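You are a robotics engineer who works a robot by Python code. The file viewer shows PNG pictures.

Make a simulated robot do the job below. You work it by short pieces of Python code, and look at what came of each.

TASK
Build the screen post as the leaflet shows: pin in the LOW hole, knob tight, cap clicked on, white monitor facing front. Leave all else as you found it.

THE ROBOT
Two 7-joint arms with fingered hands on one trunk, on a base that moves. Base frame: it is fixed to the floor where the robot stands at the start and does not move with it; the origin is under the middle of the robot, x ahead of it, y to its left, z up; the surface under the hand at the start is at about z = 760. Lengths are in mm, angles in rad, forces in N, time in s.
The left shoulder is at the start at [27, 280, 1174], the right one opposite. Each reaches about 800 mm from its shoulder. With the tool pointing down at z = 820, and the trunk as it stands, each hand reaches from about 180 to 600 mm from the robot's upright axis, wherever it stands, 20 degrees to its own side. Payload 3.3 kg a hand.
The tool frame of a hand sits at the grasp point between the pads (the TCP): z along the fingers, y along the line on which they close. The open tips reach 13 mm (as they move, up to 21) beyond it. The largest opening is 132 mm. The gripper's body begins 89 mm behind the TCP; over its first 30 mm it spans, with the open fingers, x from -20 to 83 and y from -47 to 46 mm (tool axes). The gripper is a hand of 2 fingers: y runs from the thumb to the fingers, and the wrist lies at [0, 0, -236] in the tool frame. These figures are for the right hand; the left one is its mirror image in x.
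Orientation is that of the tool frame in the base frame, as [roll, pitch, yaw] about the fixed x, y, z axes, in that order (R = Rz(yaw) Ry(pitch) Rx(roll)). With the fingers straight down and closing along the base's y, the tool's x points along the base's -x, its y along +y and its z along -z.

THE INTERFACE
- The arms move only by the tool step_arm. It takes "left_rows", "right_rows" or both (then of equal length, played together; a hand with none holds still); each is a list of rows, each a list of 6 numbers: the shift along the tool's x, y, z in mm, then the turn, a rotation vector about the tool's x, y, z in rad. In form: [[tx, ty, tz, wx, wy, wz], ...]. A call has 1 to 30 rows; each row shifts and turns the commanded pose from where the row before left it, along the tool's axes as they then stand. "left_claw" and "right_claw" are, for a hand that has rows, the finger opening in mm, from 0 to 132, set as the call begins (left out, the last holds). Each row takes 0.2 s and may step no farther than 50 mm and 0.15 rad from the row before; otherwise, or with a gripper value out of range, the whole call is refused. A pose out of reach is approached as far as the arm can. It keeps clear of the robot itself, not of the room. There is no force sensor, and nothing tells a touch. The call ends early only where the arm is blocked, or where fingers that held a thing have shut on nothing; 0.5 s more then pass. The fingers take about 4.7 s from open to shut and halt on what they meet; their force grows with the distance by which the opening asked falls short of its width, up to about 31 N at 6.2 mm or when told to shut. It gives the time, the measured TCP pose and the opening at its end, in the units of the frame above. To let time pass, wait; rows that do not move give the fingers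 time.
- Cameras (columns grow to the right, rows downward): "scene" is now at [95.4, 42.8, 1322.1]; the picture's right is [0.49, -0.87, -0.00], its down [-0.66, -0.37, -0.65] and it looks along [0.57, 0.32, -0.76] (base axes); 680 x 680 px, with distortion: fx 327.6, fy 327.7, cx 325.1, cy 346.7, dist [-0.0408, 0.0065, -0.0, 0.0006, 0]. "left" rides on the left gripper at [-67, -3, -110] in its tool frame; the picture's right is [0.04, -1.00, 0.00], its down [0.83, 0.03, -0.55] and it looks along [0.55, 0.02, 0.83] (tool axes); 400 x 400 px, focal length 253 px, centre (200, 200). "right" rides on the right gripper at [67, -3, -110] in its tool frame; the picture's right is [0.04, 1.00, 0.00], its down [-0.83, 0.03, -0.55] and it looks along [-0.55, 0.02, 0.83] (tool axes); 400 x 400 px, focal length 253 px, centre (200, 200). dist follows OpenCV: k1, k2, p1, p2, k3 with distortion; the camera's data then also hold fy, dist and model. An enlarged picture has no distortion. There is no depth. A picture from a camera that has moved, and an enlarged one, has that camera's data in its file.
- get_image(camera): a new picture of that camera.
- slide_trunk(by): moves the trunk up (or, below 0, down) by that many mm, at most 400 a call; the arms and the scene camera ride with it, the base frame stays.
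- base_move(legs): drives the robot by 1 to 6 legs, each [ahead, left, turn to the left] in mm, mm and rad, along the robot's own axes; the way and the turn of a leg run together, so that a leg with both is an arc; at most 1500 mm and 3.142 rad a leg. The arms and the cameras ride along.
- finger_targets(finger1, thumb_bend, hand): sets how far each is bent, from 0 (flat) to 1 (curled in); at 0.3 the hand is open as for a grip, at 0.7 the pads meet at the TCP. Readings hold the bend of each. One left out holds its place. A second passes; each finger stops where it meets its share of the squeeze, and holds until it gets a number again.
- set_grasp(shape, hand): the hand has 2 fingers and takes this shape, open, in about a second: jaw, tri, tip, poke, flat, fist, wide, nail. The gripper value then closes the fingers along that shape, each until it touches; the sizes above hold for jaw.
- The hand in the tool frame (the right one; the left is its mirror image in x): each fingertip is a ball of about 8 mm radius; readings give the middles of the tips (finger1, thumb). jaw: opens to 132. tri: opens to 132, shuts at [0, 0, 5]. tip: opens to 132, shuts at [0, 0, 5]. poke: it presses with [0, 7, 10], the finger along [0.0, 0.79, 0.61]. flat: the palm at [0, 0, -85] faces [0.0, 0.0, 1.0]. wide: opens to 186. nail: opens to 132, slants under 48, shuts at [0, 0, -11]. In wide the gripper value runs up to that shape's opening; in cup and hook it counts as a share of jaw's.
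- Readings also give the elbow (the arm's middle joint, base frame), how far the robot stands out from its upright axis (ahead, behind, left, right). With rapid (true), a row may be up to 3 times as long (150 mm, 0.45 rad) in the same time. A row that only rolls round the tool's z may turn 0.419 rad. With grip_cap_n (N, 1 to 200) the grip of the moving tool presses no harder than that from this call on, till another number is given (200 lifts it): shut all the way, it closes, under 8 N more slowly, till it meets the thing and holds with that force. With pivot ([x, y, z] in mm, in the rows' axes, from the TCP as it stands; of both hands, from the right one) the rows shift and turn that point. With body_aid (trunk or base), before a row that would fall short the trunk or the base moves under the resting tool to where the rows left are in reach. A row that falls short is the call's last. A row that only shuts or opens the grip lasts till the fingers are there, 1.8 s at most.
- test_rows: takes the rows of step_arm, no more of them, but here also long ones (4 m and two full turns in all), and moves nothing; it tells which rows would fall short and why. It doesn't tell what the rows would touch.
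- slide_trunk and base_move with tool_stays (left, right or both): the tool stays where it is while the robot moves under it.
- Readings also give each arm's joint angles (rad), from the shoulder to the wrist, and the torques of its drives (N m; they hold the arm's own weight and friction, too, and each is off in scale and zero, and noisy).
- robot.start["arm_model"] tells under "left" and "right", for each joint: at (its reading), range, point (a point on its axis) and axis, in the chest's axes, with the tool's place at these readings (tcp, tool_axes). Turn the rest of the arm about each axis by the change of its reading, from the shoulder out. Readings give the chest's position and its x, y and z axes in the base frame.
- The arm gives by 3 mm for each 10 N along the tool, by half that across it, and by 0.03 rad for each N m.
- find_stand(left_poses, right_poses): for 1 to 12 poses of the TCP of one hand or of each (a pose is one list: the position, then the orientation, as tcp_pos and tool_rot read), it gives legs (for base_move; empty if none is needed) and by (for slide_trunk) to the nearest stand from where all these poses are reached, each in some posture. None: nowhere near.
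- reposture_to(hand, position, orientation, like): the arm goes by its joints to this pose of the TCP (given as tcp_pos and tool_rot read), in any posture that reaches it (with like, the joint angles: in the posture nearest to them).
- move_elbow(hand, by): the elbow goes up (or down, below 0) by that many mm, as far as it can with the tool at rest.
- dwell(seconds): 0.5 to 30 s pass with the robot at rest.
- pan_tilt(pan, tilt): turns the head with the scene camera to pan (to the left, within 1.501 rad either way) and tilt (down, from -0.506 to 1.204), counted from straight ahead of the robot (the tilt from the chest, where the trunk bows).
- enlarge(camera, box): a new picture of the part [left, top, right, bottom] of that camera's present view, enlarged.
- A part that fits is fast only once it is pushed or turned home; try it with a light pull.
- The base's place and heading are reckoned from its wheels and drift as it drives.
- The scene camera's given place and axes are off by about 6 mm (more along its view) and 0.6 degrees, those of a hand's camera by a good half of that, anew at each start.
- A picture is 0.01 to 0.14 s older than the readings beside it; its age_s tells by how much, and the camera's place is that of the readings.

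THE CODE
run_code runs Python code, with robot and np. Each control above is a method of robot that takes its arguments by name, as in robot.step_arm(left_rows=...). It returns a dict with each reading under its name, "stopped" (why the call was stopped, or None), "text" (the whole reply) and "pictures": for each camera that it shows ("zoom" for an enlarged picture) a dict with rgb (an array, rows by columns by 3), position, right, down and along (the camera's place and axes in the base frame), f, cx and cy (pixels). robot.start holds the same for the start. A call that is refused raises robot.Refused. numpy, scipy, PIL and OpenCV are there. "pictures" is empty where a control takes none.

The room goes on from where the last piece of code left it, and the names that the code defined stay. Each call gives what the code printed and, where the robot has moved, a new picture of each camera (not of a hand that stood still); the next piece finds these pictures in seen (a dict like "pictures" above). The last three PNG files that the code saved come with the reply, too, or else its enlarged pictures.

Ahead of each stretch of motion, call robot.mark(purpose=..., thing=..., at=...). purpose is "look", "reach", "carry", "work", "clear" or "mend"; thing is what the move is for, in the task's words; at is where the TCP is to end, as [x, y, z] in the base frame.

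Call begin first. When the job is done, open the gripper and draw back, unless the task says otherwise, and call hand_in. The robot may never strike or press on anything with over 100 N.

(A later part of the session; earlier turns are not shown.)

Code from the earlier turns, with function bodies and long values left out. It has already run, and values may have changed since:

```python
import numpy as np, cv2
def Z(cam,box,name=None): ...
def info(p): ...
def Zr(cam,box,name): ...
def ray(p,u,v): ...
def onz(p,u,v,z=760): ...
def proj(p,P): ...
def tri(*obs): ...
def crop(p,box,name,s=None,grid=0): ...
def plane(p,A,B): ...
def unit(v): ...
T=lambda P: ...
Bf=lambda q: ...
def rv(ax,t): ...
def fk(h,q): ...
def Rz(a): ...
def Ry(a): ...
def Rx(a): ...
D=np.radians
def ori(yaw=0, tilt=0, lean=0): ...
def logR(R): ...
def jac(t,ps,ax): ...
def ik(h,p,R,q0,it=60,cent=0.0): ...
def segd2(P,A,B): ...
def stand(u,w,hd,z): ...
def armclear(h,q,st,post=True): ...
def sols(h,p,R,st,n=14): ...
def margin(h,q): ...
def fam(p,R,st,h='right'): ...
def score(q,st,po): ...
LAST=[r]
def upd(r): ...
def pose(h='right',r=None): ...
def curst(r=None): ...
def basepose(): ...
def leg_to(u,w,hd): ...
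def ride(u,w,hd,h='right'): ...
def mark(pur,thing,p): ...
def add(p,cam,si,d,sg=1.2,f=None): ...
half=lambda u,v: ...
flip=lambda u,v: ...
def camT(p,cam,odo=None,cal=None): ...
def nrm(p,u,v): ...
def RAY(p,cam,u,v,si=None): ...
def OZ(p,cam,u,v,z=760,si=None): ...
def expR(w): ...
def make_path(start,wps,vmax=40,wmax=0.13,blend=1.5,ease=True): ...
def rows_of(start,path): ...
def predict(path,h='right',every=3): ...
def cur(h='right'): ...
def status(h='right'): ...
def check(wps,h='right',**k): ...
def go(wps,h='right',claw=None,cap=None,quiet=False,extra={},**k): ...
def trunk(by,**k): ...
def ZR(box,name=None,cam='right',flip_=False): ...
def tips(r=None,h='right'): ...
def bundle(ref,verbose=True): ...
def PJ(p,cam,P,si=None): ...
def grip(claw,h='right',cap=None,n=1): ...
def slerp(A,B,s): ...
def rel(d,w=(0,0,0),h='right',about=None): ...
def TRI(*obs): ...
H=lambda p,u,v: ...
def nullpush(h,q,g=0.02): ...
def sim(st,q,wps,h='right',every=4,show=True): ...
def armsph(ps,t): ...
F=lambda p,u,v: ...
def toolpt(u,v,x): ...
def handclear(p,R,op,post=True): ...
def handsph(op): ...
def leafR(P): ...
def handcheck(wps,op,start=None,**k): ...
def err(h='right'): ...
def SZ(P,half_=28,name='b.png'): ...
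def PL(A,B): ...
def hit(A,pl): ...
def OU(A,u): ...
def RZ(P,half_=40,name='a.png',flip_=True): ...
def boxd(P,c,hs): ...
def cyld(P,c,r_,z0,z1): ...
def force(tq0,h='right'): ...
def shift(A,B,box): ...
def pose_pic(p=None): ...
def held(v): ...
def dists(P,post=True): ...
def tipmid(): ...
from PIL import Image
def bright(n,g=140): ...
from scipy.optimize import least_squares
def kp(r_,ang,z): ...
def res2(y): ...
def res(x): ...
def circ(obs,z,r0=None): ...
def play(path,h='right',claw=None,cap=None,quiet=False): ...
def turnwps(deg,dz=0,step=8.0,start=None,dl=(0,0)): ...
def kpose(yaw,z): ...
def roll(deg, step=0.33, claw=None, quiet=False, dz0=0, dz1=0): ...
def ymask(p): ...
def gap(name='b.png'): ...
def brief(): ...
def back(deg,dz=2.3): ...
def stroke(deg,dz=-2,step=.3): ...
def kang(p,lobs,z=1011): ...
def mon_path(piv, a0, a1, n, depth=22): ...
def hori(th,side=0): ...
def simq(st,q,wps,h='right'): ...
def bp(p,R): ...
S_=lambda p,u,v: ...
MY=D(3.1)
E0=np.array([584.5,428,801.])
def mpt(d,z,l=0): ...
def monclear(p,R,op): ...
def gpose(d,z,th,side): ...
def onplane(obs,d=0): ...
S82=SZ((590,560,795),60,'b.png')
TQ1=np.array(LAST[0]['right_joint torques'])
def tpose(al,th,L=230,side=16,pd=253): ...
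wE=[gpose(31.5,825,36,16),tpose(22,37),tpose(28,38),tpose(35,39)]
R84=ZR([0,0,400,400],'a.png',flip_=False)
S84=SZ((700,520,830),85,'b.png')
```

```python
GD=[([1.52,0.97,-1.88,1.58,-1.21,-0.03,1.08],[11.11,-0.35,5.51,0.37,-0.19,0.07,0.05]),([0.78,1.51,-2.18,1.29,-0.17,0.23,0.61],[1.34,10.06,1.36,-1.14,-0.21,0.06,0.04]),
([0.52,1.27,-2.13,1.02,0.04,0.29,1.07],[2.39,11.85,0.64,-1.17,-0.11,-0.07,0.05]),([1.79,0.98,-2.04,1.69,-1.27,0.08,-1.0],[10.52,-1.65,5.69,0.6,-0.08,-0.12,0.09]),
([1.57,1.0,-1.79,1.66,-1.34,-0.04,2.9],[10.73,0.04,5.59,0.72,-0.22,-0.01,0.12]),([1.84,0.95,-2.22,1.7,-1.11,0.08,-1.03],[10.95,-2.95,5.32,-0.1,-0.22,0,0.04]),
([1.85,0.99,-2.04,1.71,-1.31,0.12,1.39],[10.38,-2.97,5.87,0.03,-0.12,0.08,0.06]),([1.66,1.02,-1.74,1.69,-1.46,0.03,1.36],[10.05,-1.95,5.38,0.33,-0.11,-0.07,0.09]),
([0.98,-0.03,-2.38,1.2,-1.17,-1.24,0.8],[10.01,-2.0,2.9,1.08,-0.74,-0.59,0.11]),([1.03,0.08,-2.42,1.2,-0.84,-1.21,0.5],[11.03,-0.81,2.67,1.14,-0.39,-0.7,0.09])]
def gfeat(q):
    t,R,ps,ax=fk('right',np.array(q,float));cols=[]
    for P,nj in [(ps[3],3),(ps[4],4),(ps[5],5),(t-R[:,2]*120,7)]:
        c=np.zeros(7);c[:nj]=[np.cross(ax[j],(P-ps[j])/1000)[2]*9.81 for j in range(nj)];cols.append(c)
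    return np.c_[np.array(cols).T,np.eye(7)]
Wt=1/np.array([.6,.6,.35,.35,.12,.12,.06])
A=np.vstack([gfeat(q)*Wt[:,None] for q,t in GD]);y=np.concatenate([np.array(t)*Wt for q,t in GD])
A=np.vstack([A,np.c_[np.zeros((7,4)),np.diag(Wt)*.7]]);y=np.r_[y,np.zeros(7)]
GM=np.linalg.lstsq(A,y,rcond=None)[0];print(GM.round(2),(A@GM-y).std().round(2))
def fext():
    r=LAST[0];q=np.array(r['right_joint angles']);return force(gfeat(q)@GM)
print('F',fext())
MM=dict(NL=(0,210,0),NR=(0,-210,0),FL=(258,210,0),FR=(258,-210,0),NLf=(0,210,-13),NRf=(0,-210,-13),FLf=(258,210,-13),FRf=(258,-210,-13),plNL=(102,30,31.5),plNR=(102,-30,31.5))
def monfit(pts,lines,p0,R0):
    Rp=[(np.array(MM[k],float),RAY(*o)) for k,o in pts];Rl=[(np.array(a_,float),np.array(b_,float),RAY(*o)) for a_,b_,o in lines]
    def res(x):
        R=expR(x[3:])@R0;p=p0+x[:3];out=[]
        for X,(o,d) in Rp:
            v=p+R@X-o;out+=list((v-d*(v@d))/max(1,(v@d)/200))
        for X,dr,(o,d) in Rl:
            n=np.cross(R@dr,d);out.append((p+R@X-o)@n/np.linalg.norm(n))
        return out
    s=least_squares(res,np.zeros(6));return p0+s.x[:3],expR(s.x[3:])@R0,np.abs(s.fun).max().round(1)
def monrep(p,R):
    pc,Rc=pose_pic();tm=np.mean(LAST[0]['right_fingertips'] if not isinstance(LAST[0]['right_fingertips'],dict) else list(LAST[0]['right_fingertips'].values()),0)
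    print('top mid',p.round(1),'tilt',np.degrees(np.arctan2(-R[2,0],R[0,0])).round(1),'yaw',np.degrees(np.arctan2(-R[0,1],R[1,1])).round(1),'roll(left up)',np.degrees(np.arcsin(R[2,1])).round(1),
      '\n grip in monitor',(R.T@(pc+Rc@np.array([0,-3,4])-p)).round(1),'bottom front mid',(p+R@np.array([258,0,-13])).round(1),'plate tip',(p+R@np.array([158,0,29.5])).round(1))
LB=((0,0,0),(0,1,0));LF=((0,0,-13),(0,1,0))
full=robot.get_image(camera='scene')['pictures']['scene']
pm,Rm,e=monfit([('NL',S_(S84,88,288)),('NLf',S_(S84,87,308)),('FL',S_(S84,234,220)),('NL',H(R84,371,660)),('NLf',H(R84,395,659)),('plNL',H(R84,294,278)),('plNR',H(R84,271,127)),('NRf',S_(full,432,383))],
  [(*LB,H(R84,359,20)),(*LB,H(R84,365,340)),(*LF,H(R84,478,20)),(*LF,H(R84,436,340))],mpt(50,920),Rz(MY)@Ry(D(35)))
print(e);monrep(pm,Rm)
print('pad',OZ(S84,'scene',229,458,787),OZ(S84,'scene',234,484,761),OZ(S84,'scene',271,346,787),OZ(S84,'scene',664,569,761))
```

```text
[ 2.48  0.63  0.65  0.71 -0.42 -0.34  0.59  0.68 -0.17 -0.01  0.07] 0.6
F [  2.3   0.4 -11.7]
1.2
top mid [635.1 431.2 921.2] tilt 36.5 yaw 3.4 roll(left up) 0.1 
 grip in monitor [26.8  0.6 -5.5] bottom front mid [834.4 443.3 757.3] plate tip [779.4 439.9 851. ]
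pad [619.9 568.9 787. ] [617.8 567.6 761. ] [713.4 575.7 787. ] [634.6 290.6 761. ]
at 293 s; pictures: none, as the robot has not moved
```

```python
def wrench():
    r=LAST[0];q=np.array(r['right_joint angles']);t,R,ps,ax=fk('right',q);J=np.c_[np.cross(ax,(t-ps)/1000),ax];d=np.array(r['right_joint torques'])-gfeat(q)@GM
    x=np.linalg.lstsq(J*Wt[:,None],d*Wt,rcond=None)[0];CR=curst()[1];return (-CR@x[:3]).round(1),(-CR@x[3:]).round(2)
print(wrench())
print(Rz(-MY)@(pm+Rm@np.array([258,0,-13])-E0),Rz(-MY)@(held([0,-3,4])-E0))
def tp(al,th,side=16):
    R=hori(th,side);L=229.5;pd=251.5
    return (mpt(pd-L*np.cos(D(al))+7*np.sin(D(al)),761+L*np.sin(D(al))+7*np.cos(D(al))+1.5)-R@np.array([0,-3,4]),R)
print(tp(36,39)[0],cur()[0])
wF=[tp(al,th) for al,th in [(44,45),(52,52),(60,60),(68,67),(75,73),(81,78),(86,82)]]
check(wF,vmax=16,blend=1.0)
check(wF+[(wF[-1][0]+[0,0,50],wF[-1][1])],vmax=16,blend=1.0)
```

```text
(array([  6.5,  -1.7, -10.7]), array([0.68, 1.3 , 1.47]))
[250.402   1.808 -43.674] [68.97   1.272 99.9  ]
[649.533 430.418 903.148] [649.354 430.132 903.181]
15 rows
3 True [670. 431. 926.] [ 1.45  0.48 -2.2   1.73 -0.95 -1.04  0.32] {'leaf': 200, 'wall': 303, 'table': 222, 'post': 241, 'arm': 324, 'head': 291} [ 593.  227. 1281.]
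6 True [707. 434. 956.] [ 1.63  0.64 -2.21  1.7  -0.79 -0.68  0.09] {'leaf': 235, 'wall': 285, 'table': 268, 'post': 224, 'arm': 335, 'head': 304} [ 612.  188. 1327.]
9 True [748. 436. 978.] [ 1.7   0.7  -2.17  1.48 -0.76 -0.26 -0.09] {'leaf': 255, 'wall': 222, 'table': 302, 'post': 221, 'arm': 341, 'head': 311} [ 616.  171. 1345.]
12 True [793. 438. 991.] [ 1.68  0.61 -2.18  1.02 -0.79  0.2  -0.28] {'leaf': 255, 'wall': 154, 'table': 323, 'post': 240, 'arm': 352, 'head': 318} [ 609.  196. 1342.]
15 True [823. 440. 995.] [ 1.55  0.36 -2.42  0.36 -0.72  0.78 -0.33] {'leaf': 241, 'wall': 110, 'table': 330, 'post': 280, 'arm': 361, 'head': 321} [ 581.  258. 1303.]
every row is in reach
right fingertips at the last pose, as now bent (base frame): [[879.0, 292.0, 989.0], [903.0, 290.0, 993.0]]
18 rows
3 True [671. 432. 927.] [ 1.45  0.49 -2.2   1.73 -0.94 -1.03  0.32] {'leaf': 200, 'wall': 303, 'table': 222, 'post': 240, 'arm': 325, 'head': 291} [ 594.  226. 1282.]
6 True [707. 434. 957.] [ 1.63  0.64 -2.21  1.7  -0.79 -0.67  0.09] {'leaf': 236, 'wall': 284, 'table': 268, 'post': 224, 'arm': 335, 'head': 304} [ 612.  187. 1327.]
9 True [749. 436. 979.] [ 1.7   0.7  -2.17  1.47 -0.76 -0.25 -0.1 ] {'leaf': 255, 'wall': 220, 'table': 303, 'post': 222, 'arm': 341, 'head': 311} [ 616.  171. 1345.]
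12 True [795. 438. 992.] [ 1.68  0.6  -2.18  1.   -0.79  0.22 -0.28] {'leaf': 255, 'wall': 152, 'table': 324, 'post': 241, 'arm': 352, 'head': 319} [ 609.  198. 1342.]
15 True [ 823.  440. 1014.] [ 1.61  0.37 -2.4   0.41 -0.77  0.76 -0.35] {'leaf': 249, 'wall': 110, 'table': 348, 'post': 283, 'arm': 368, 'head': 327} [ 584.  255. 1319.]
18 True [ 823.  440. 1045.] [ 1.69  0.39 -2.4   0.45 -0.85  0.76 -0.38] {'leaf': 259, 'wall': 110, 'table': 380, 'post': 290, 'arm': 379, 'head': 337} [ 585.  252. 1341.]
every row is in reach
right fingertips at the last pose, as now bent (base frame): [[879.0, 292.0, 1039.0], [902.0, 290.0, 1043.0]]
at 293 s; pictures: scene
```

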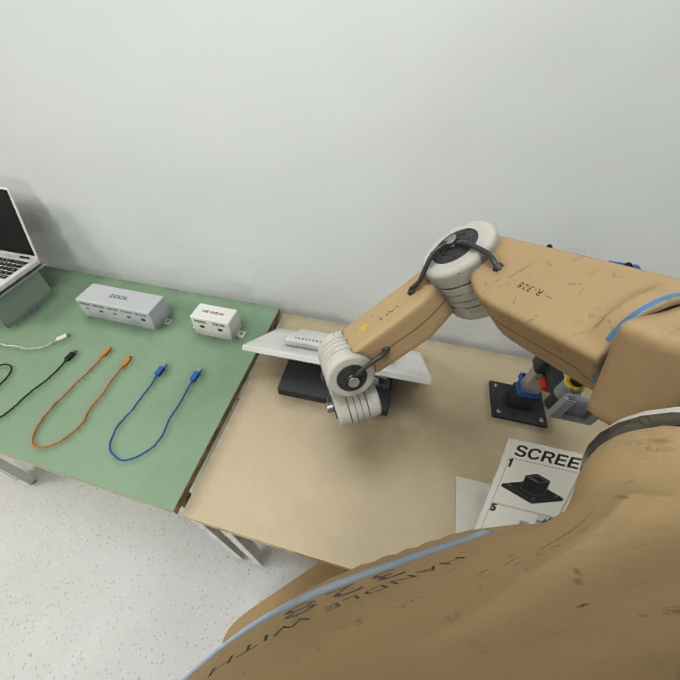

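```python
r=go(wF[:-1]+[tp(85,82)],vmax=16,blend=1.0)
print(pose_pic(),fext())
R85=ZR([0,0,400,400],'a.png',flip_=False)
S85=SZ((800,440,870),110,'b.png')
```

```text
t 296.3 tcp [820.8 439.4 994.9] z [ 0.109  0.282 -0.953] y [-0.99  -0.057 -0.13 ] grip 14.6 tips [[0.1, 6.9, 2.0], [-0.3, -16.7, 3.9]]
 err [ 1.6 -0.2 -0.2] [-0.  9.  3.]
 q [ 1.56  0.37 -2.35  0.38 -0.78  0.74 -0.39] {'leaf': 242, 'wall': 112, 'table': 331, 'post': 278, 'arm': 361, 'head': 322} elbow [ 577.9  255.2 1311.5] chest [ 111.5  289.8 1331.7] 
 tq [17.23, -1.17, 2.79, -3.0, 0.94, -0.23, 0.0]
(array([822.372, 441.012, 994.178]), array([[ 0.089, -0.989,  0.113],
       [-0.959, -0.055,  0.28 ],
       [-0.271, -0.134, -0.953]])) [-1.5 -2.5 -0.2]
at 296 s; pictures: scene, right, a.png, b.png
```

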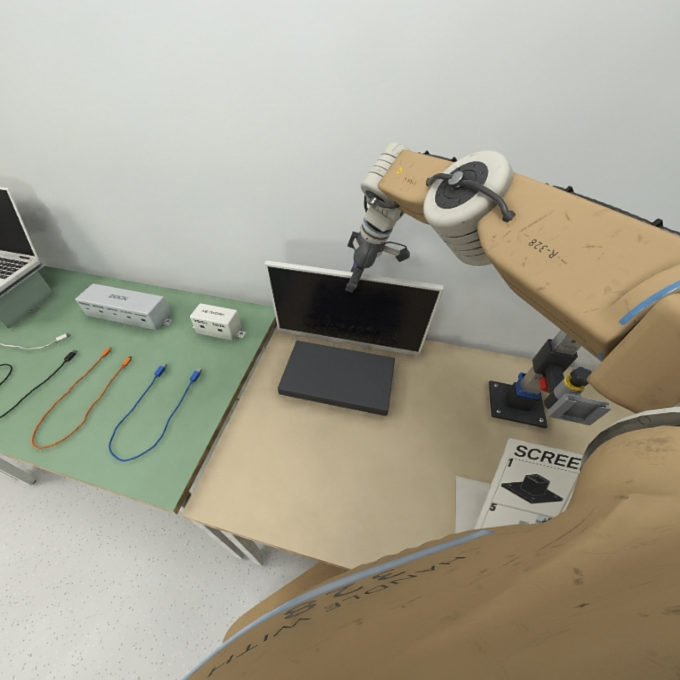

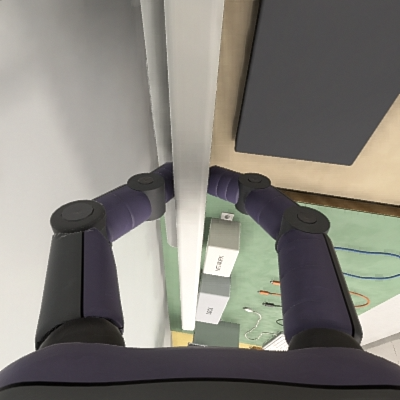

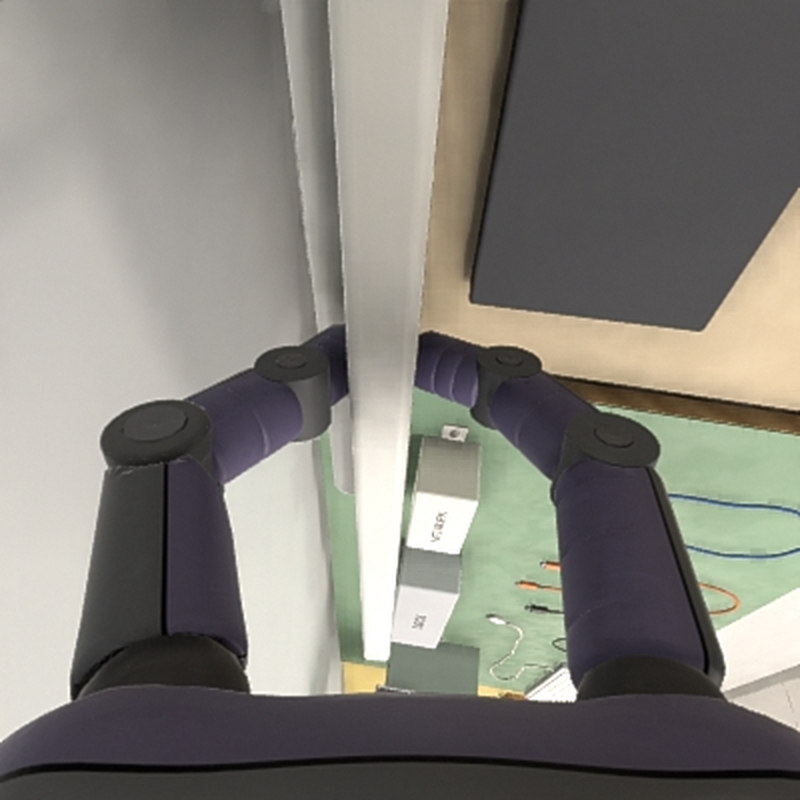

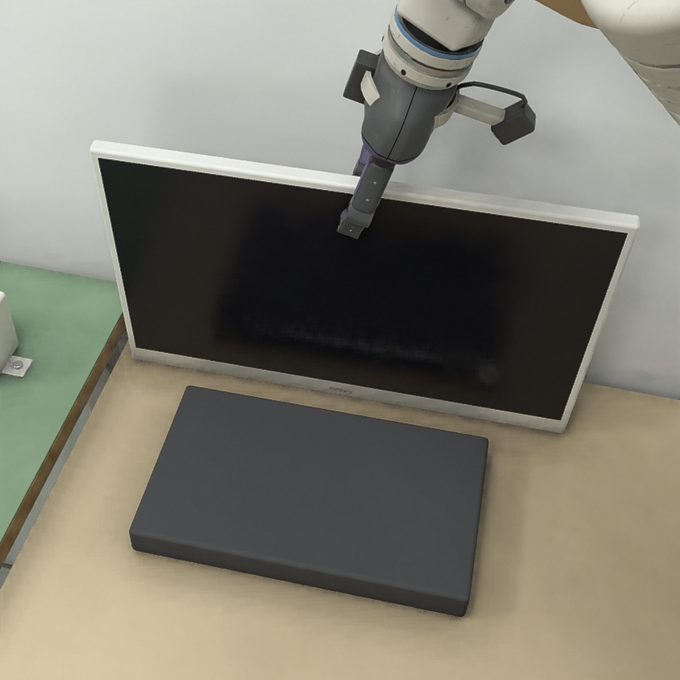

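```python
pm,Rm,e=monfit([('NLf',S_(S85,90,151)),('NRf',S_(S85,639,228)),('FLf',S_(S85,132,360)),('FRf',S_(S85,563,433)),('NL',H(R85,363,660)),('NLf',H(R85,388,660))],
  [(*LB,H(R85,329,20)),(*LB,H(R85,347,340)),(*LF,H(R85,447,20)),(*LF,H(R85,417,340))],mpt(240,1015),Rz(MY)@Ry(D(85)))
print(e);monrep(pm,Rm)
print('pad',[OZ(S85,'scene',*q,787) for q in [(130,533),(187,386),(489,438),(467,601)]])
TQ2=np.array(LAST[0]['right_joint torques'])
p,R=cur()
r=go([(p+[-2,-1,20],hori(84,16))],vmax=6,blend=1.0)
print(pose_pic(),fext(),force(TQ2))
R86=ZR([0,0,400,400],'a.png',flip_=False)
S86=SZ((800,440,870),110,'b.png')
```

```text
0.4
top mid [ 830.   442.5 1019.1] tilt 85.3 yaw 3.1 roll(left up) 0.0 
 grip in monitor [27.9  0.1 -6.5] bottom front mid [838.  443.  760.9] plate tip [872.2 444.8 864. ]
pad [array([617.6, 568.3, 787. ]), array([785.5, 578.6, 787. ]), array([801.9, 299.9, 787. ]), array([632.3, 292.4, 787. ])]
t 297.7 tcp [ 820.3  441.5 1008.8] z [ 0.085  0.278 -0.957] y [-0.993 -0.054 -0.104] grip 14.0 tips [[0.7, 7.9, 3.3], [0.0, -15.3, 4.4]]
 err [ 3.1  2.8 -6.3] [-3.  0.  0.]
 q [ 1.59  0.36 -2.41  0.37 -0.79  0.81 -0.37] {'leaf': 246, 'wall': 109, 'table': 344, 'post': 283, 'arm': 366, 'head': 325} elbow [ 576.7  255.6 1317.8] chest [ 113.6  291.5 1330.3] 
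 tq [25.12, -0.22, 3.34, -5.87, 1.36, -0.21, 0.01]
(array([ 819.483,  442.292, 1009.16 ]), array([[ 0.083, -0.993,  0.087],
       [-0.959, -0.056,  0.277],
       [-0.27 , -0.106, -0.957]])) [ -0.7  -0.2 -14.9] [  0.9   2.5 -15. ]
at 298 s; pictures: scene, right, a.png, b.png
```

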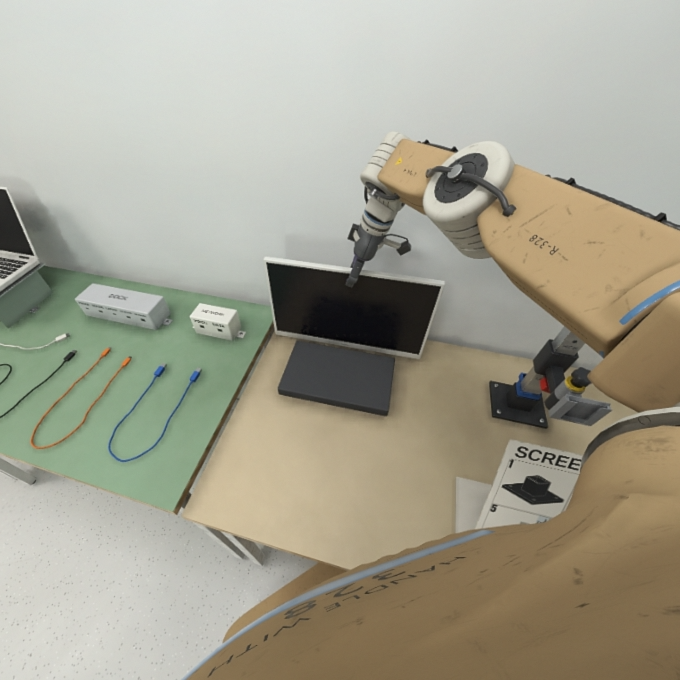

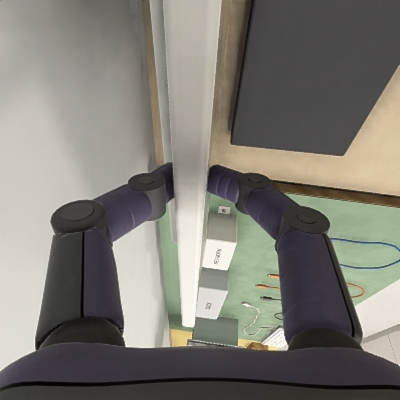

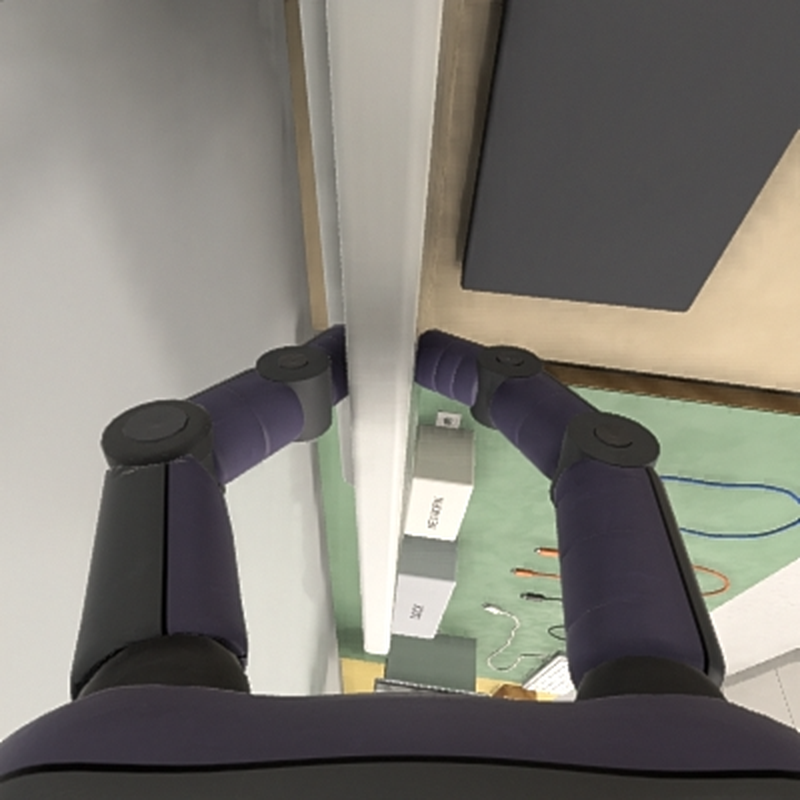

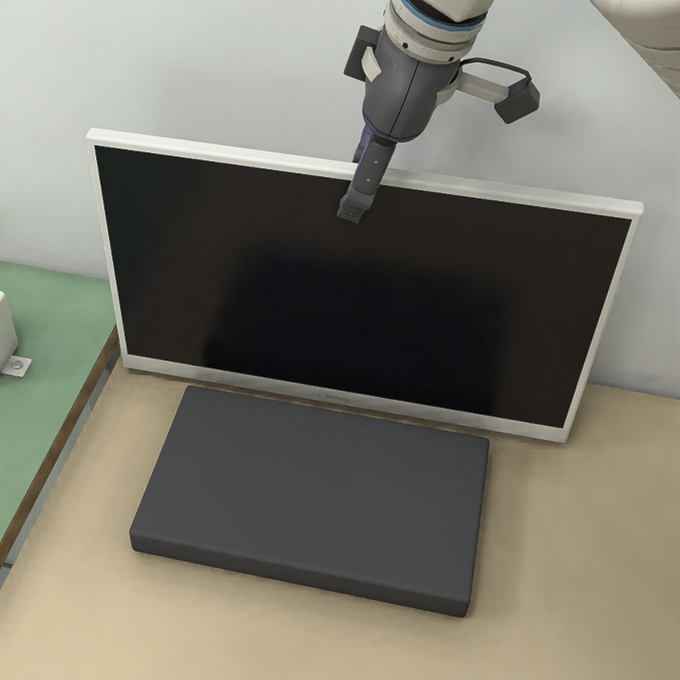

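```python
pm,Rm,e=monfit([('NLf',S_(S86,86,138)),('NRf',S_(S86,643,215)),('FLf',S_(S86,124,367)),('FRf',S_(S86,566,443)),('NL',H(R86,363,653)),('NLf',H(R86,388,653))],
  [(*LB,H(R86,327,20)),(*LB,H(R86,346,340)),(*LF,H(R86,441,20)),(*LF,H(R86,415,340))],pm,Rm)
print(e);monrep(pm,Rm)
```

```text
0.5
top mid [ 828.5  443.5 1030.5] tilt 89.7 yaw 3.2 roll(left up) -0.2 
 grip in monitor [24.8  0.5 -5.9] bottom front mid [817.  442.1 772.4] plate tip [858.9 444.7 872.6]
at 298 s; pictures: none, as the robot has not moved
```

```python
def edgeshot(name=None):
    return robot.enlarge(camera='right',box=[155,280,225,350])['pictures']['zoom']
e0=edgeshot();t0_=robot.enlarge(camera='right',box=[140,0,240,100])['pictures']['zoom']
r=upd(robot.dwell(seconds=1.5))
e1=edgeshot();t1_=robot.enlarge(camera='right',box=[140,0,240,100])['pictures']['zoom']
Image.fromarray(np.vstack([np.hstack([e0['rgb'],e1['rgb']]),np.hstack([t0_['rgb'],t1_['rgb']])]).astype('uint8')).save('a.png')
S87=SZ((800,440,870),110,'b.png');status();print(fext())
```

```text
t 299.2 tcp [ 820.3  441.1 1008.9] z [ 0.085  0.278 -0.957] y [-0.993 -0.054 -0.104] grip 14.0 tips [[0.7, 7.9, 3.3], [0.0, -15.3, 4.4]]
 err [ 3.1  2.5 -6.2] [-3.  0.  0.]
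 q [ 1.59  0.36 -2.41  0.37 -0.79  0.81 -0.37] {'leaf': 246, 'wall': 109, 'table': 344, 'post': 282, 'arm': 365, 'head': 325} elbow [ 576.7  255.6 1317.8] chest [ 113.6  291.2 1330.3] 
 tq [24.91, -0.71, 3.05, -6.25, 1.44, -0.17, 0.04]
[ -0.9  -0.5 -14.8]
at 299 s; pictures: scene, a.png, b.png
```

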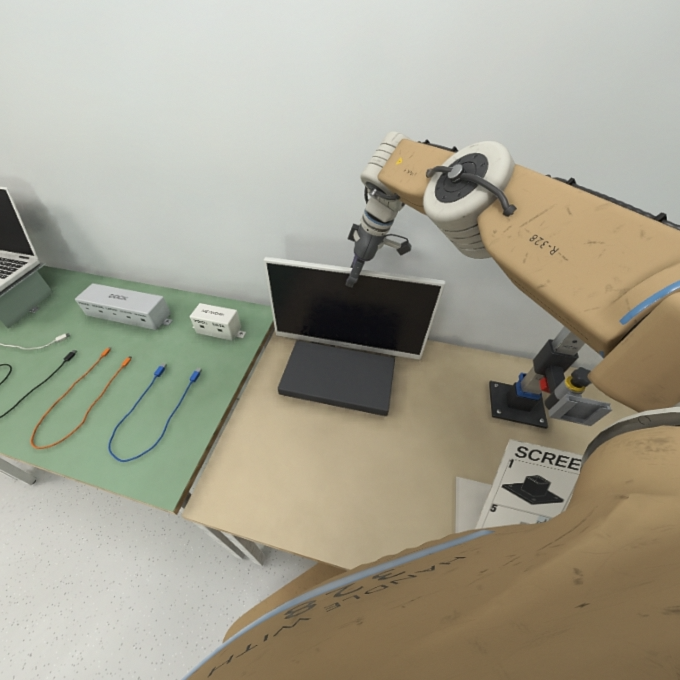

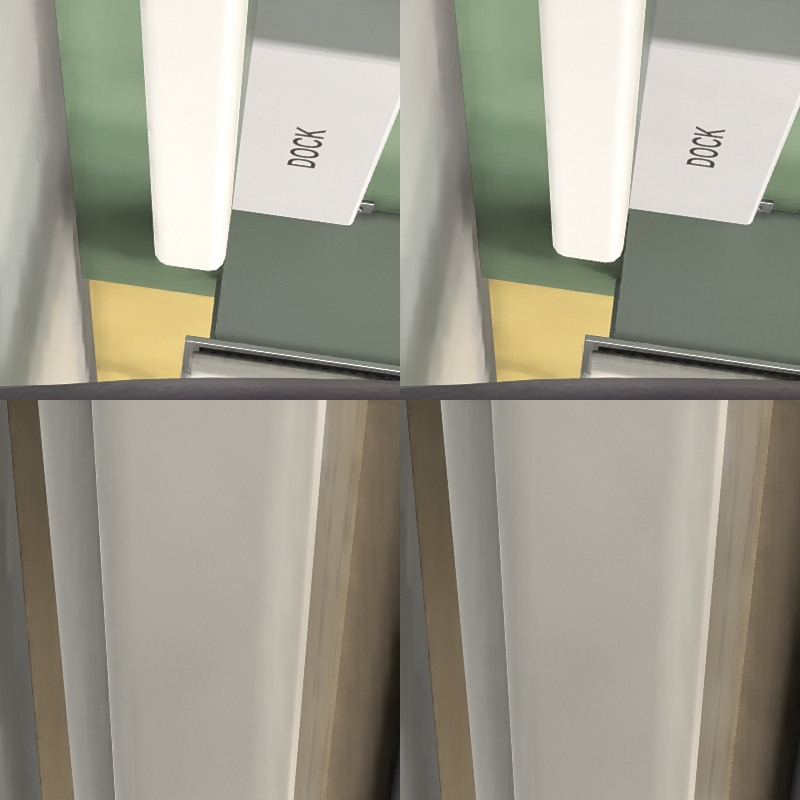

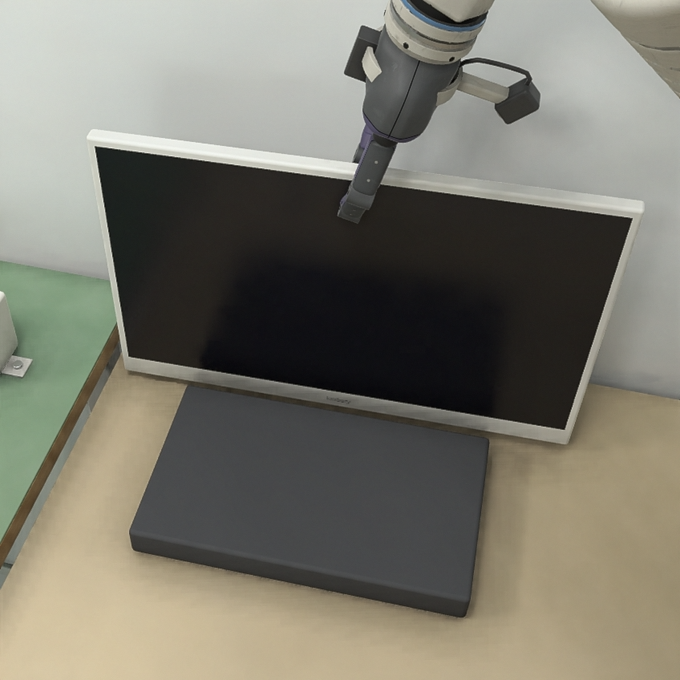

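```python
def screen_corners(p,guess,skip=()):
    # sub-pixel corners of the black screen area: TL,TR,BR,BL
    from scipy.ndimage import map_coordinates
    g=np.asarray(p['rgb']).astype(float).mean(2);G=np.array(guess,float);L=[]
    for i in range(4):
        A_,B_=G[i],G[(i+1)%4];t=(B_-A_)/np.linalg.norm(B_-A_);n=np.array([t[1],-t[0]]);pts=[]
        for s_ in np.linspace(.04,.96,70):
            c=A_+(B_-A_)*s_;k=np.arange(-5,5.01,.1);v=map_coordinates(g,[c[1]+n[1]*k,c[0]+n[0]*k],order=1)
            lo=v[:10].mean();hi=v.max()
            if hi-lo<60 or lo>70:continue
            j=np.argmax(v>(lo+hi)/2);pts.append(c+n*k[j])
        pts=np.array(pts)
        for _ in range(3):
            m=pts.mean(0);nn=np.linalg.svd(pts-m)[2][1];d=np.abs((pts-m)@nn);pts=pts[d<max(.4,np.percentile(d,80))]
        L.append(np.r_[nn,-nn@m])
    out=[]
    for i in range(4):
        x=np.cross(L[i-1],L[i]);out.append(x[:2]/x[2])
    return np.array(out)
c85=screen_corners(S85,[(98,158),(628,232),(561,421),(136,348)])
c86=screen_corners(S86,[(94,145),(632,219),(564,429),(128,355)])
c87=screen_corners(S87,[(95,146),(633,218),(565,430),(129,357)])
print(c85.round(2),c86.round(2),(c87-c86).round(2))
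# screen rectangle in monitor coordinates from the standing pose
p85,R85m,_=monfit([('NLf',S_(S85,90,151)),('NRf',S_(S85,639,228)),('FLf',S_(S85,132,360)),('FRf',S_(S85,563,433)),('NL',H(R85,363,660)),('NLf',H(R85,388,660))],
  [(*LB,H(R85,329,20)),(*LB,H(R85,347,340)),(*LF,H(R85,447,20)),(*LF,H(R85,417,340))],mpt(240,1015),Rz(MY)@Ry(D(85)))
for k,c_ in zip(['sTL','sTR','sBR','sBL'],c85):
    o,d=RAY(S85,'scene',*c_);n=R85m[:,2];t=((p85-13*n-o)@n)/(d@n);MM[k]=R85m.T@(o+t*d-p85);print(k,MM[k].round(1))
for S,cc in ((S85,c85),(S86,c86),(S87,c87)):
    p_,R_,e=monfit([(k,S_(S,*c_)) for k,c_ in zip(['sTL','sTR','sBR','sBL'],cc)],[],pm,Rm);print(e,(p_+R_@np.array([25,0,-6.5])).round(2),np.degrees(np.arctan2(-R_[2,0],R_[0,0])).round(2),np.degrees(np.arcsin(R_[2,1])).round(2))
```

```text
[[ 97.31 157.32]
 [627.42 232.68]
 [560.19 420.05]
 [135.49 347.17]] [[ 93.67 144.59]
 [631.78 218.85]
 [562.19 427.97]
 [127.13 353.6 ]] [[ 0.55  1.14]
 [ 0.55 -1.23]
 [ 1.99  1.49]
 [ 1.03  2.69]]
sTL [  7.1 204.1 -13. ]
sTR [   7.2 -203.1  -13. ]
sBR [ 238.8 -202.8  -13. ]
sBL [238.4 203.8 -13. ]
0.0 [825.54 442.22 993.66] 85.34 0.02
0.0 [ 824.1   443.45 1004.89] 90.2 -0.14
0.0 [ 823.98  443.03 1004.88] 90.77 -0.5
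at 299 s; pictures: none, as the robot has not moved
```

```python
q0=np.array(LAST[0]['right_joint angles']);P_,h_=basepose()
def hor2(th,yaw=1.0,side=16): return Rz(D(yaw))@Ry(D(th-90))@Rx(D(side))@ori(90,0)
W1=[(np.array([590,400,1155.]),hor2(86,2))]
W2=[(np.array([545,300,1158.]),hor2(86)),(np.array([548,-27,1160.]),hor2(86)),(np.array([572,-27,1155.]),hor2(86)),(np.array([572,-27,1090.]),hor2(86))]
st=stand(P_[0],P_[1],np.degrees(h_),1465)
qa=sim(st,q0,W1,every=3);qb=sim(st,qa,W2,every=2)
for s2 in [(110,240,20),(120,230,12),(100,180,25)]:
    q=qa.copy();mm=9
    for f in np.linspace(0,1,12):
        st2=stand(*(np.array([P_[0],P_[1],np.degrees(h_)])*(1-f)+np.array(s2)*f),1465);q,ok=ik('right',st2[1].T@(W1[0][0]-st2[0]),st2[1].T@W1[0][1],nullpush('right',q));mm=min(mm,margin('right',q))
    print(s2,q.round(2),round(mm,2));sim(st2,q,W2,show=False)
```

```text
3 True [ 704.  421. 1153.] [ 1.52  0.82 -1.57  1.37 -1.24 -0.04 -0.26] {'leaf': 374, 'wall': 222, 'table': 488, 'post': 288, 'arm': 430, 'head': 411} [ 619.  145. 1455.]
  6 True [ 590.  400. 1155.] [ 1.52  0.9  -1.57  1.96 -1.3  -0.18  0.25] {'leaf': 331, 'wall': 276, 'table': 490, 'post': 278, 'arm': 423, 'head': 405} [ 620.  122. 1455.]
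  worst {'leaf': 331, 'wall': 148, 'table': 486, 'post': 277, 'arm': 422, 'head': 404} fails 0 margin 0.17 end [ 1.52  0.9  -1.57  1.96 -1.3  -0.18  0.25]
  2 True [ 559.  331. 1157.] [ 1.56  1.1  -1.62  2.3  -1.3  -0.22  0.39] {'leaf': 286, 'wall': 281, 'table': 493, 'post': 268, 'arm': 406, 'head': 368} [ 616.   62. 1462.]
  4 False [ 545.  258. 1158.] [ 2.3   1.26 -2.55  2.44 -0.99 -0.19  0.25] {'leaf': 253, 'wall': 305, 'table': 491, 'post': 287, 'arm': 360, 'head': 323} [ 591.   -3. 1516.]
  6 False [ 546.  182. 1159.] [ 2.34  1.82 -2.28  2.44 -1.45 -0.07 -0.1 ] {'leaf': 234, 'wall': 344, 'table': 488, 'post': 226, 'arm': 310, 'head': 277} [ 524.  -98. 1417.]
  8 False [ 547.  109. 1159.] [-0.06  2.31 -1.13  2.44  0.01 -0.01 -0.46] {'leaf': 234, 'wall': 361, 'table': 491, 'post': 202, 'arm': 287, 'head': 257} [ 513.  -28. 1642.]
  10 True [ 547.   33. 1160.] [ 0.08  2.36 -1.5   2.37  0.13  0.12 -0.71] {'leaf': 236, 'wall': 375, 'table': 495, 'post': 203, 'arm': 283, 'head': 258} [ 484.  -49. 1651.]
  12 True [ 563.  -27. 1157.] [ 0.13  2.33 -1.67  2.17  0.19  0.31 -0.79] {'leaf': 236, 'wall': 359, 'table': 492, 'post': 190, 'arm': 277, 'head': 252} [ 480.  -62. 1642.]
  14 True [ 572.  -27. 1090.] [ 0.14  2.08 -1.68  2.03  0.19  0.2  -0.8 ] {'leaf': 174, 'wall': 350, 'table': 425, 'post': 153, 'arm': 212, 'head': 185} [ 511.  -83. 1582.]
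  worst {'leaf': 174, 'wall': 277, 'table': 425, 'post': 153, 'arm': 212, 'head': 185} fails 5 margin 0.02 end [ 0.14  2.08 -1.68  2.03  0.19  0.2  -0.8 ]
(110, 240, 20) [ 1.63 -0.1  -1.84  0.89 -1.1   0.21 -0.21] 0.18
  worst {'leaf': 174, 'wall': 208, 'table': 425, 'post': 153, 'arm': 212, 'head': 185} fails 0 margin 0.26 end [ 1.57  1.32 -1.94  1.86 -0.97  0.03 -0.74]
(120, 230, 12) [ 1.78 -0.31 -2.29  0.92 -0.65  0.55  0.13] 0.09
  worst {'leaf': 174, 'wall': 219, 'table': 425, 'post': 153, 'arm': 212, 'head': 185} fails 0 margin 0.17 end [ 1.82  0.98 -2.33  1.78 -0.74  0.13 -0.61]
(100, 180, 25) [ 1.6  -0.32 -2.05  0.42 -1.07  0.48 -0.26] 0.08
  worst {'leaf': 174, 'wall': 179, 'table': 425, 'post': 153, 'arm': 212, 'head': 185} fails 0 margin 0.1 end [ 1.43  1.31 -1.77  1.95 -1.   -0.06 -0.58]
at 299 s; pictures: none, as the robot has not moved
```

```python
L_=robot.get_image(camera='left')['pictures']['left']
print('wall foot',[OZ(L_,'left',*q,0) for q in [(80,312),(130,328),(170,323),(220,295),(295,240)]],'base',[OZ(L_,'left',*q,250) for q in [(222,90),(226,180),(340,80)]])
for s2 in [(-20,250,36),(0,270,34),(20,300,31),(-40,200,42)]:
    hp=ride(*s2)+[0,0,130];st2=stand(*s2,1460);print(s2,hp.round(),'leg',(Rz(-D(s2[2]))@np.array([317.5-s2[0],600.6-s2[1],0])).round())
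    W=[(np.array([550,max(hp[1],265),1158.]),hor2(86)),(np.array([548,-27,1162.]),hor2(86)),(np.array([572,-27,1158.]),hor2(86)),(np.array([572,-27,1090.]),hor2(86))]
    sim(st2,q0,W,every=5)
print(LAST[0]['trunk travel left (down, up)'])
```

```text
wall foot [array([-2039.8,   126. ,    -0. ]), array([-1939.3,  -334.7,     0. ]), array([-1615.5,  -543.6,     0. ]), array([-1017.8,  -564.6,     0. ]), array([-242.7, -482.5,    0. ])] base [array([ 66.7, 632.9, 250. ]), array([-186.1,  326.4,  250. ]), array([405.2, 343.8, 250. ])]
(-20, 250, 36) [ 710.  263. 1139.] leg [479.  85.   0.]
  5 True [ 550.  229. 1158.] [ 1.57  0.99 -1.6   1.64 -1.25  0.02 -0.31] {'leaf': 245, 'wall': 372, 'table': 494, 'post': 271, 'arm': 345, 'head': 308} [ 446.  -37. 1459.]
  10 True [ 548.   35. 1161.] [ 1.66  1.52 -1.68  1.73 -1.3   0.14 -0.75] {'leaf': 238, 'wall': 288, 'table': 497, 'post': 203, 'arm': 284, 'head': 259} [ 368. -171. 1460.]
  14 True [ 572.  -27. 1090.] [ 1.5   1.51 -1.84  1.44 -1.03  0.24 -1.01] {'leaf': 174, 'wall': 289, 'table': 425, 'post': 153, 'arm': 212, 'head': 185} [ 368. -171. 1449.]
  worst {'leaf': 174, 'wall': 266, 'table': 425, 'post': 153, 'arm': 212, 'head': 185} fails 0 margin 0.12 end [ 1.5   1.51 -1.84  1.44 -1.03  0.24 -1.01]
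(0, 270, 34) [ 730.  257. 1139.] leg [448.  97.   0.]
  5 True [ 550.  255. 1158.] [ 1.56  0.93 -1.59  1.68 -1.26 -0.01 -0.25] {'leaf': 252, 'wall': 372, 'table': 494, 'post': 287, 'arm': 360, 'head': 322} [ 461.  -17. 1458.]
  10 True [ 549.   68. 1161.] [ 1.64  1.47 -1.67  1.82 -1.28  0.11 -0.65] {'leaf': 237, 'wall': 305, 'table': 496, 'post': 205, 'arm': 288, 'head': 259} [ 383. -155. 1461.]
  15 True [ 572.  -27. 1090.] [ 1.5   1.54 -1.83  1.48 -1.04  0.23 -1.03] {'leaf': 174, 'wall': 291, 'table': 425, 'post': 153, 'arm': 212, 'head': 185} [ 368. -169. 1450.]
  worst {'leaf': 174, 'wall': 246, 'table': 425, 'post': 153, 'arm': 212, 'head': 185} fails 0 margin 0.12 end [ 1.5   1.54 -1.83  1.48 -1.04  0.23 -1.03]
(20, 300, 31) [ 749.  249. 1139.] leg [410. 104.   0.]
  5 True [ 552.  265. 1158.] [ 1.56  0.92 -1.59  1.74 -1.26 -0.02 -0.23] {'leaf': 255, 'wall': 370, 'table': 493, 'post': 293, 'arm': 365, 'head': 327} [ 466.   -8. 1458.]
  10 True [ 549.   74. 1161.] [ 1.65  1.48 -1.68  1.85 -1.28  0.12 -0.67] {'leaf': 237, 'wall': 314, 'table': 496, 'post': 206, 'arm': 289, 'head': 260} [ 380. -145. 1461.]
  15 True [ 572.  -27. 1090.] [ 1.5   1.54 -1.84  1.47 -1.05  0.24 -1.09] {'leaf': 174, 'wall': 302, 'table': 425, 'post': 153, 'arm': 212, 'head': 185} [ 365. -157. 1450.]
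  worst {'leaf': 174, 'wall': 231, 'table': 425, 'post': 153, 'arm': 212, 'head': 185} fails 0 margin 0.1 end [ 1.5   1.54 -1.84  1.47 -1.05  0.24 -1.09]
(-40, 200, 42) [ 685.  289. 1139.] leg [534.  58.   0.]
  5 True [ 550.  228. 1159.] [ 1.57  1.   -1.6   1.59 -1.25  0.01 -0.28] {'leaf': 244, 'wall': 373, 'table': 494, 'post': 270, 'arm': 345, 'head': 307} [ 453.  -42. 1459.]
  10 True [ 548.   35. 1161.] [ 1.64  1.56 -1.66  1.76 -1.29  0.11 -0.65] {'leaf': 238, 'wall': 272, 'table': 497, 'post': 203, 'arm': 284, 'head': 259} [ 382. -188. 1459.]
  14 True [ 572.  -27. 1090.] [ 1.49  1.58 -1.83  1.5  -1.01  0.2  -0.91] {'leaf': 174, 'wall': 268, 'table': 425, 'post': 153, 'arm': 212, 'head': 185} [ 378. -192. 1451.]
  worst {'leaf': 174, 'wall': 254, 'table': 425, 'post': 153, 'arm': 212, 'head': 185} fails 0 margin 0.14 end [ 1.49  1.58 -1.83  1.5  -1.01  0.2  -0.91]
[-613.0, 148.0]
at 299 s; pictures: none, as the robot has not moved
```

```python
S2=(35,225,29)
W1=[(np.array([592,482,1165.]),hor2(86,19.2))]
st=stand(P_[0],P_[1],np.degrees(h_),1460);qa=sim(st,q0,W1,every=2)
hp=np.array([S2[0],S2[1],0])+Rz(D(S2[2])-h_)@(W1[0][0]-P_);print(hp)
sim(stand(*S2,1460),qa,[(np.array([548,150,1165.]),hor2(86)),(np.array([550,-27,1165.]),hor2(86)),(np.array([572,-27,1160.]),hor2(86)),(np.array([572,-27,1090.]),hor2(86))],every=3)
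mark('carry','monitor',(572,-27,1090))
r=trunk(130);print(r['stopped']);status();print(fext())
R88=ZR([0,0,400,400],'a.png',flip_=False)
S88=SZ((820,440,1020),110,'b.png')
```

```text
2 True [ 743.  455. 1152.] [ 1.58  0.61 -1.7   0.91 -1.19  0.16 -0.56] {'leaf': 378, 'wall': 177, 'table': 487, 'post': 326, 'arm': 460, 'head': 431} [ 606.  205. 1460.]
  4 True [ 666.  469. 1158.] [ 1.58  0.67 -1.62  1.31 -1.24  0.04 -0.35] {'leaf': 377, 'wall': 244, 'table': 494, 'post': 315, 'arm': 452, 'head': 426} [ 611.  187. 1461.]
  6 True [ 592.  482. 1165.] [ 1.59  0.64 -1.61  1.57 -1.26 -0.01 -0.16] {'leaf': 380, 'wall': 287, 'table': 500, 'post': 323, 'arm': 459, 'head': 431} [ 609.  196. 1464.]
  worst {'leaf': 377, 'wall': 144, 'table': 483, 'post': 315, 'arm': 452, 'head': 426} fails 0 margin 0.21 end [ 1.59  0.64 -1.61  1.57 -1.26 -0.01 -0.16]
[ 557.395  259.14  1165.   ]
  3 True [ 548.  146. 1165.] [ 1.63  1.02 -1.67  1.88 -1.23  0.01 -0.23] {'leaf': 242, 'wall': 333, 'table': 500, 'post': 230, 'arm': 313, 'head': 279} [ 459. -126. 1469.]
  6 True [ 549.   31. 1165.] [ 1.7   1.36 -1.73  1.92 -1.26  0.09 -0.52] {'leaf': 242, 'wall': 250, 'table': 500, 'post': 205, 'arm': 287, 'head': 263} [ 403. -210. 1467.]
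  9 True [ 572.  -27. 1128.] [ 1.65  1.43 -1.82  1.72 -1.15  0.14 -0.8 ] {'leaf': 210, 'wall': 236, 'table': 463, 'post': 168, 'arm': 247, 'head': 222} [ 389. -224. 1458.]
  10 True [ 572.  -27. 1090.] [ 1.55  1.4  -1.88  1.67 -1.    0.12 -0.82] {'leaf': 174, 'wall': 241, 'table': 425, 'post': 153, 'arm': 212, 'head': 185} [ 394. -218. 1450.]
  worst {'leaf': 174, 'wall': 231, 'table': 425, 'post': 153, 'arm': 212, 'head': 185} fails 0 margin 0.18 end [ 1.55  1.4  -1.88  1.67 -1.    0.12 -0.82]
None
t 301.3 tcp [ 819.3  439.7 1142.4] z [ 0.083  0.279 -0.957] y [-0.993 -0.057 -0.102] grip 14.0 tips [[0.7, 7.9, 3.3], [0.0, -15.3, 4.4]]
 q [ 1.63  0.4  -2.43  0.48 -0.74  0.78 -0.3 ] {'leaf': 381, 'wall': 109, 'table': 480, 'post': 356, 'arm': 460, 'head': 442} elbow [ 584.6  248.3 1457.2] chest [ 113.4  290.9 1462.8] 
 tq [25.44, -0.29, 3.64, -6.09, 1.43, -0.47, -0.04]
[ -1.4  -0.1 -15.2]
at 301 s; pictures: scene, right, left, a.png, b.png
```

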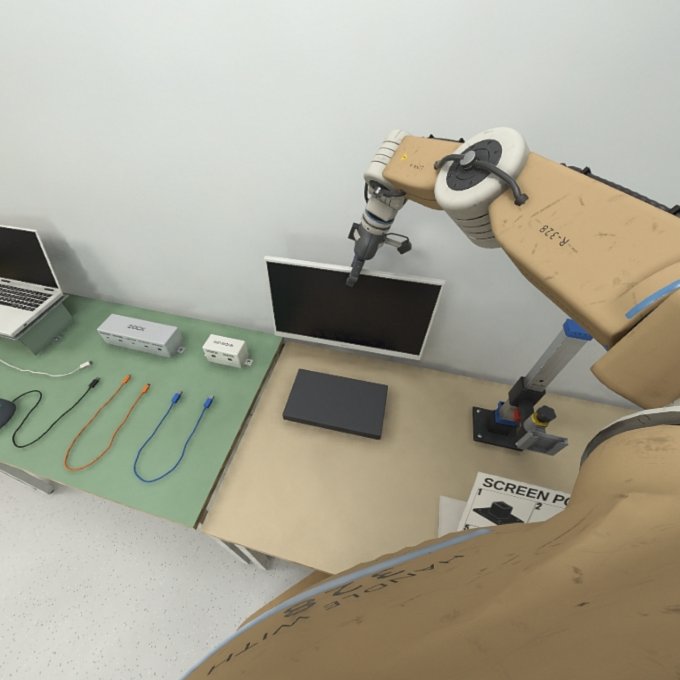

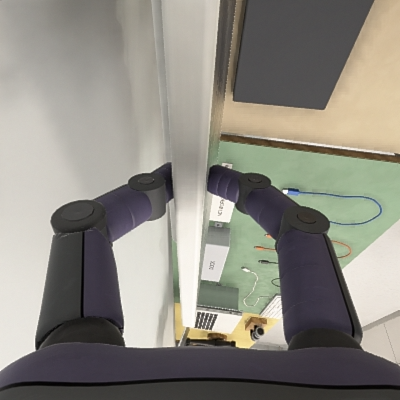

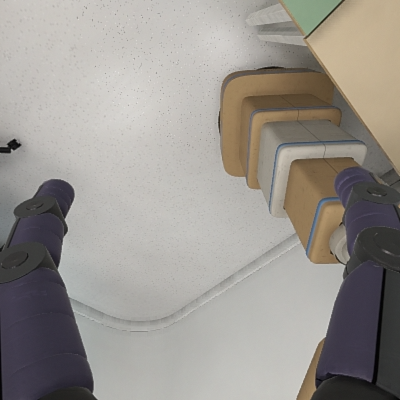

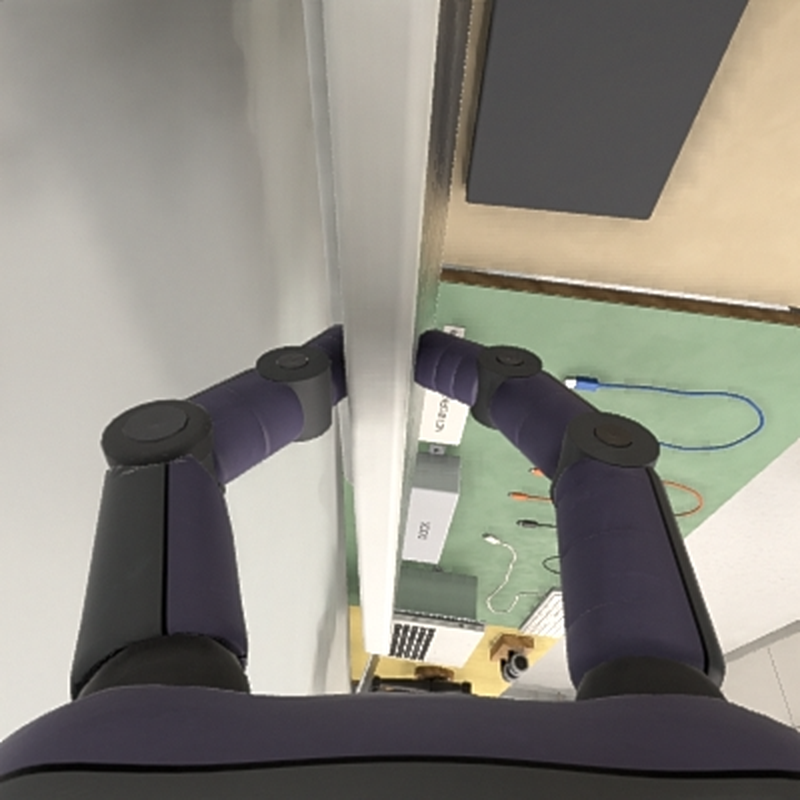

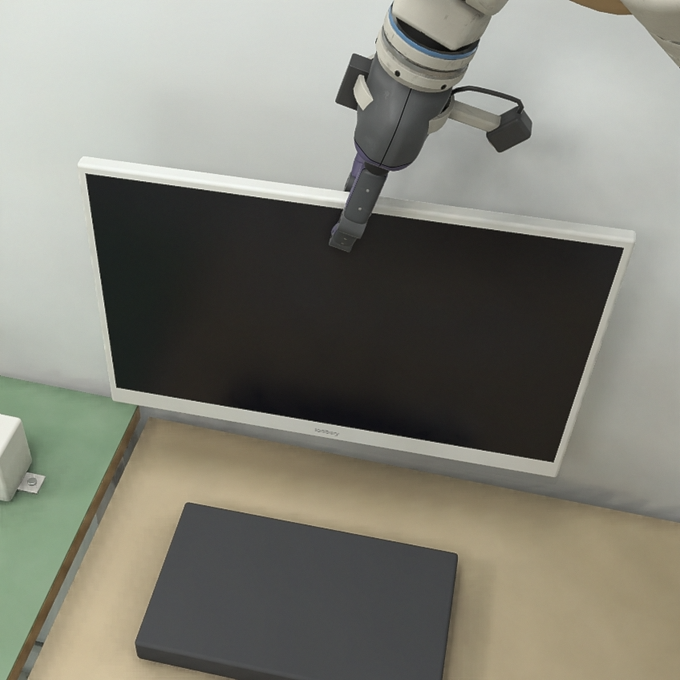

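```python
def scrfit(S,guess,p0=None,R0=None):
    cc=screen_corners(S,guess)
    if p0 is None:
        pc,Rc=pose_pic();p0=pc+[6,0,20];R0=Rz(np.arctan2(-Rc[1,1],-Rc[0,1]))@Ry(D(90))
    p_,R_,e=monfit([(k,S_(S,*c_)) for k,c_ in zip(['sTL','sTR','sBR','sBL'],cc)],[],p0,R0);print('res',e);monrep(p_,R_);return p_,R_
pm,Rm=scrfit(S88,[(86,174),(624,248),(554,463),(116,387)])
pc,Rc=pose_pic();MH=(Rc.T@(pm-pc),Rc.T@Rm)
def autofit(name='b.png',half_=None):
    global MH
    pc,Rc=pose_pic();p0=pc+Rc@MH[0];R0=Rc@MH[1];s=robot.get_image(camera='scene')['pictures']['scene']
    uv=np.array([PJ(s,'scene',p0+R0@MM[k]) for k in ['sTL','sTR','sBR','sBL']]);c=(uv.min(0)+uv.max(0))/2;hf=half_ or (np.ptp(uv,axis=0).max()/2+18)
    c=np.clip(c,hf,680-hf);S=Z('scene',[int(c[0]-hf),int(c[1]-hf),int(c[0]+hf),int(c[1]+hf)],name)
    g=[PJ(S,'scene',p0+R0@MM[k]) for k in ['sTL','sTR','sBR','sBL']]
    try:
        p_,R_=scrfit(S,g,p0,R0);MH=(Rc.T@(p_-pc),Rc.T@R_);return S,p_,R_
    except Exception as ex:
        print('fit failed',np.round(g));return S,p0,R0
S2=(32,210,27)
W1=[(np.array([584,505,1163.]),hor2(85,21.2))]
r=go(W1,vmax=26,blend=2.5)
S89,pm,Rm=autofit()
```

```text
res 0.0
top mid [ 831.   442.8 1162.4] tilt 91.7 yaw 3.2 roll(left up) -0.1 
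 grip in monitor [25.5 -0.4 -7.7] bottom front mid [810.2 441.4 904.9] plate tip [ 855.6  444.1 1003.6]
t 304.6 tcp [ 581.6  505.  1163.4] z [-0.016  0.286 -0.958] y [-0.929 -0.359 -0.092] grip 14.0 tips [[-0.2, 7.4, 4.0], [-0.2, -15.6, 3.5]]
 err [-2.4 -0.   0.4] [-1. -6. -2.]
 q [ 1.78  0.54 -1.94  1.59 -1.02  0.1  -0.04] {'leaf': 395, 'wall': 296, 'table': 501, 'post': 369, 'arm': 492, 'head': 457} elbow [ 593.5  215.8 1505.1] chest [ 112.6  290.6 1460. ] 
 tq [20.72, -1.04, 11.15, -1.44, 1.72, -0.45, 0.08]
res 0.0
top mid [ 590.8  509.9 1184.8] tilt 90.9 yaw 21.1 roll(left up) -0.7 
 grip in monitor [24.7 -1.4 -7.8] bottom front mid [574.8 500.4 927.2] plate tip [ 616.   517.5 1026.3]
at 305 s; pictures: scene, right, b.png
```

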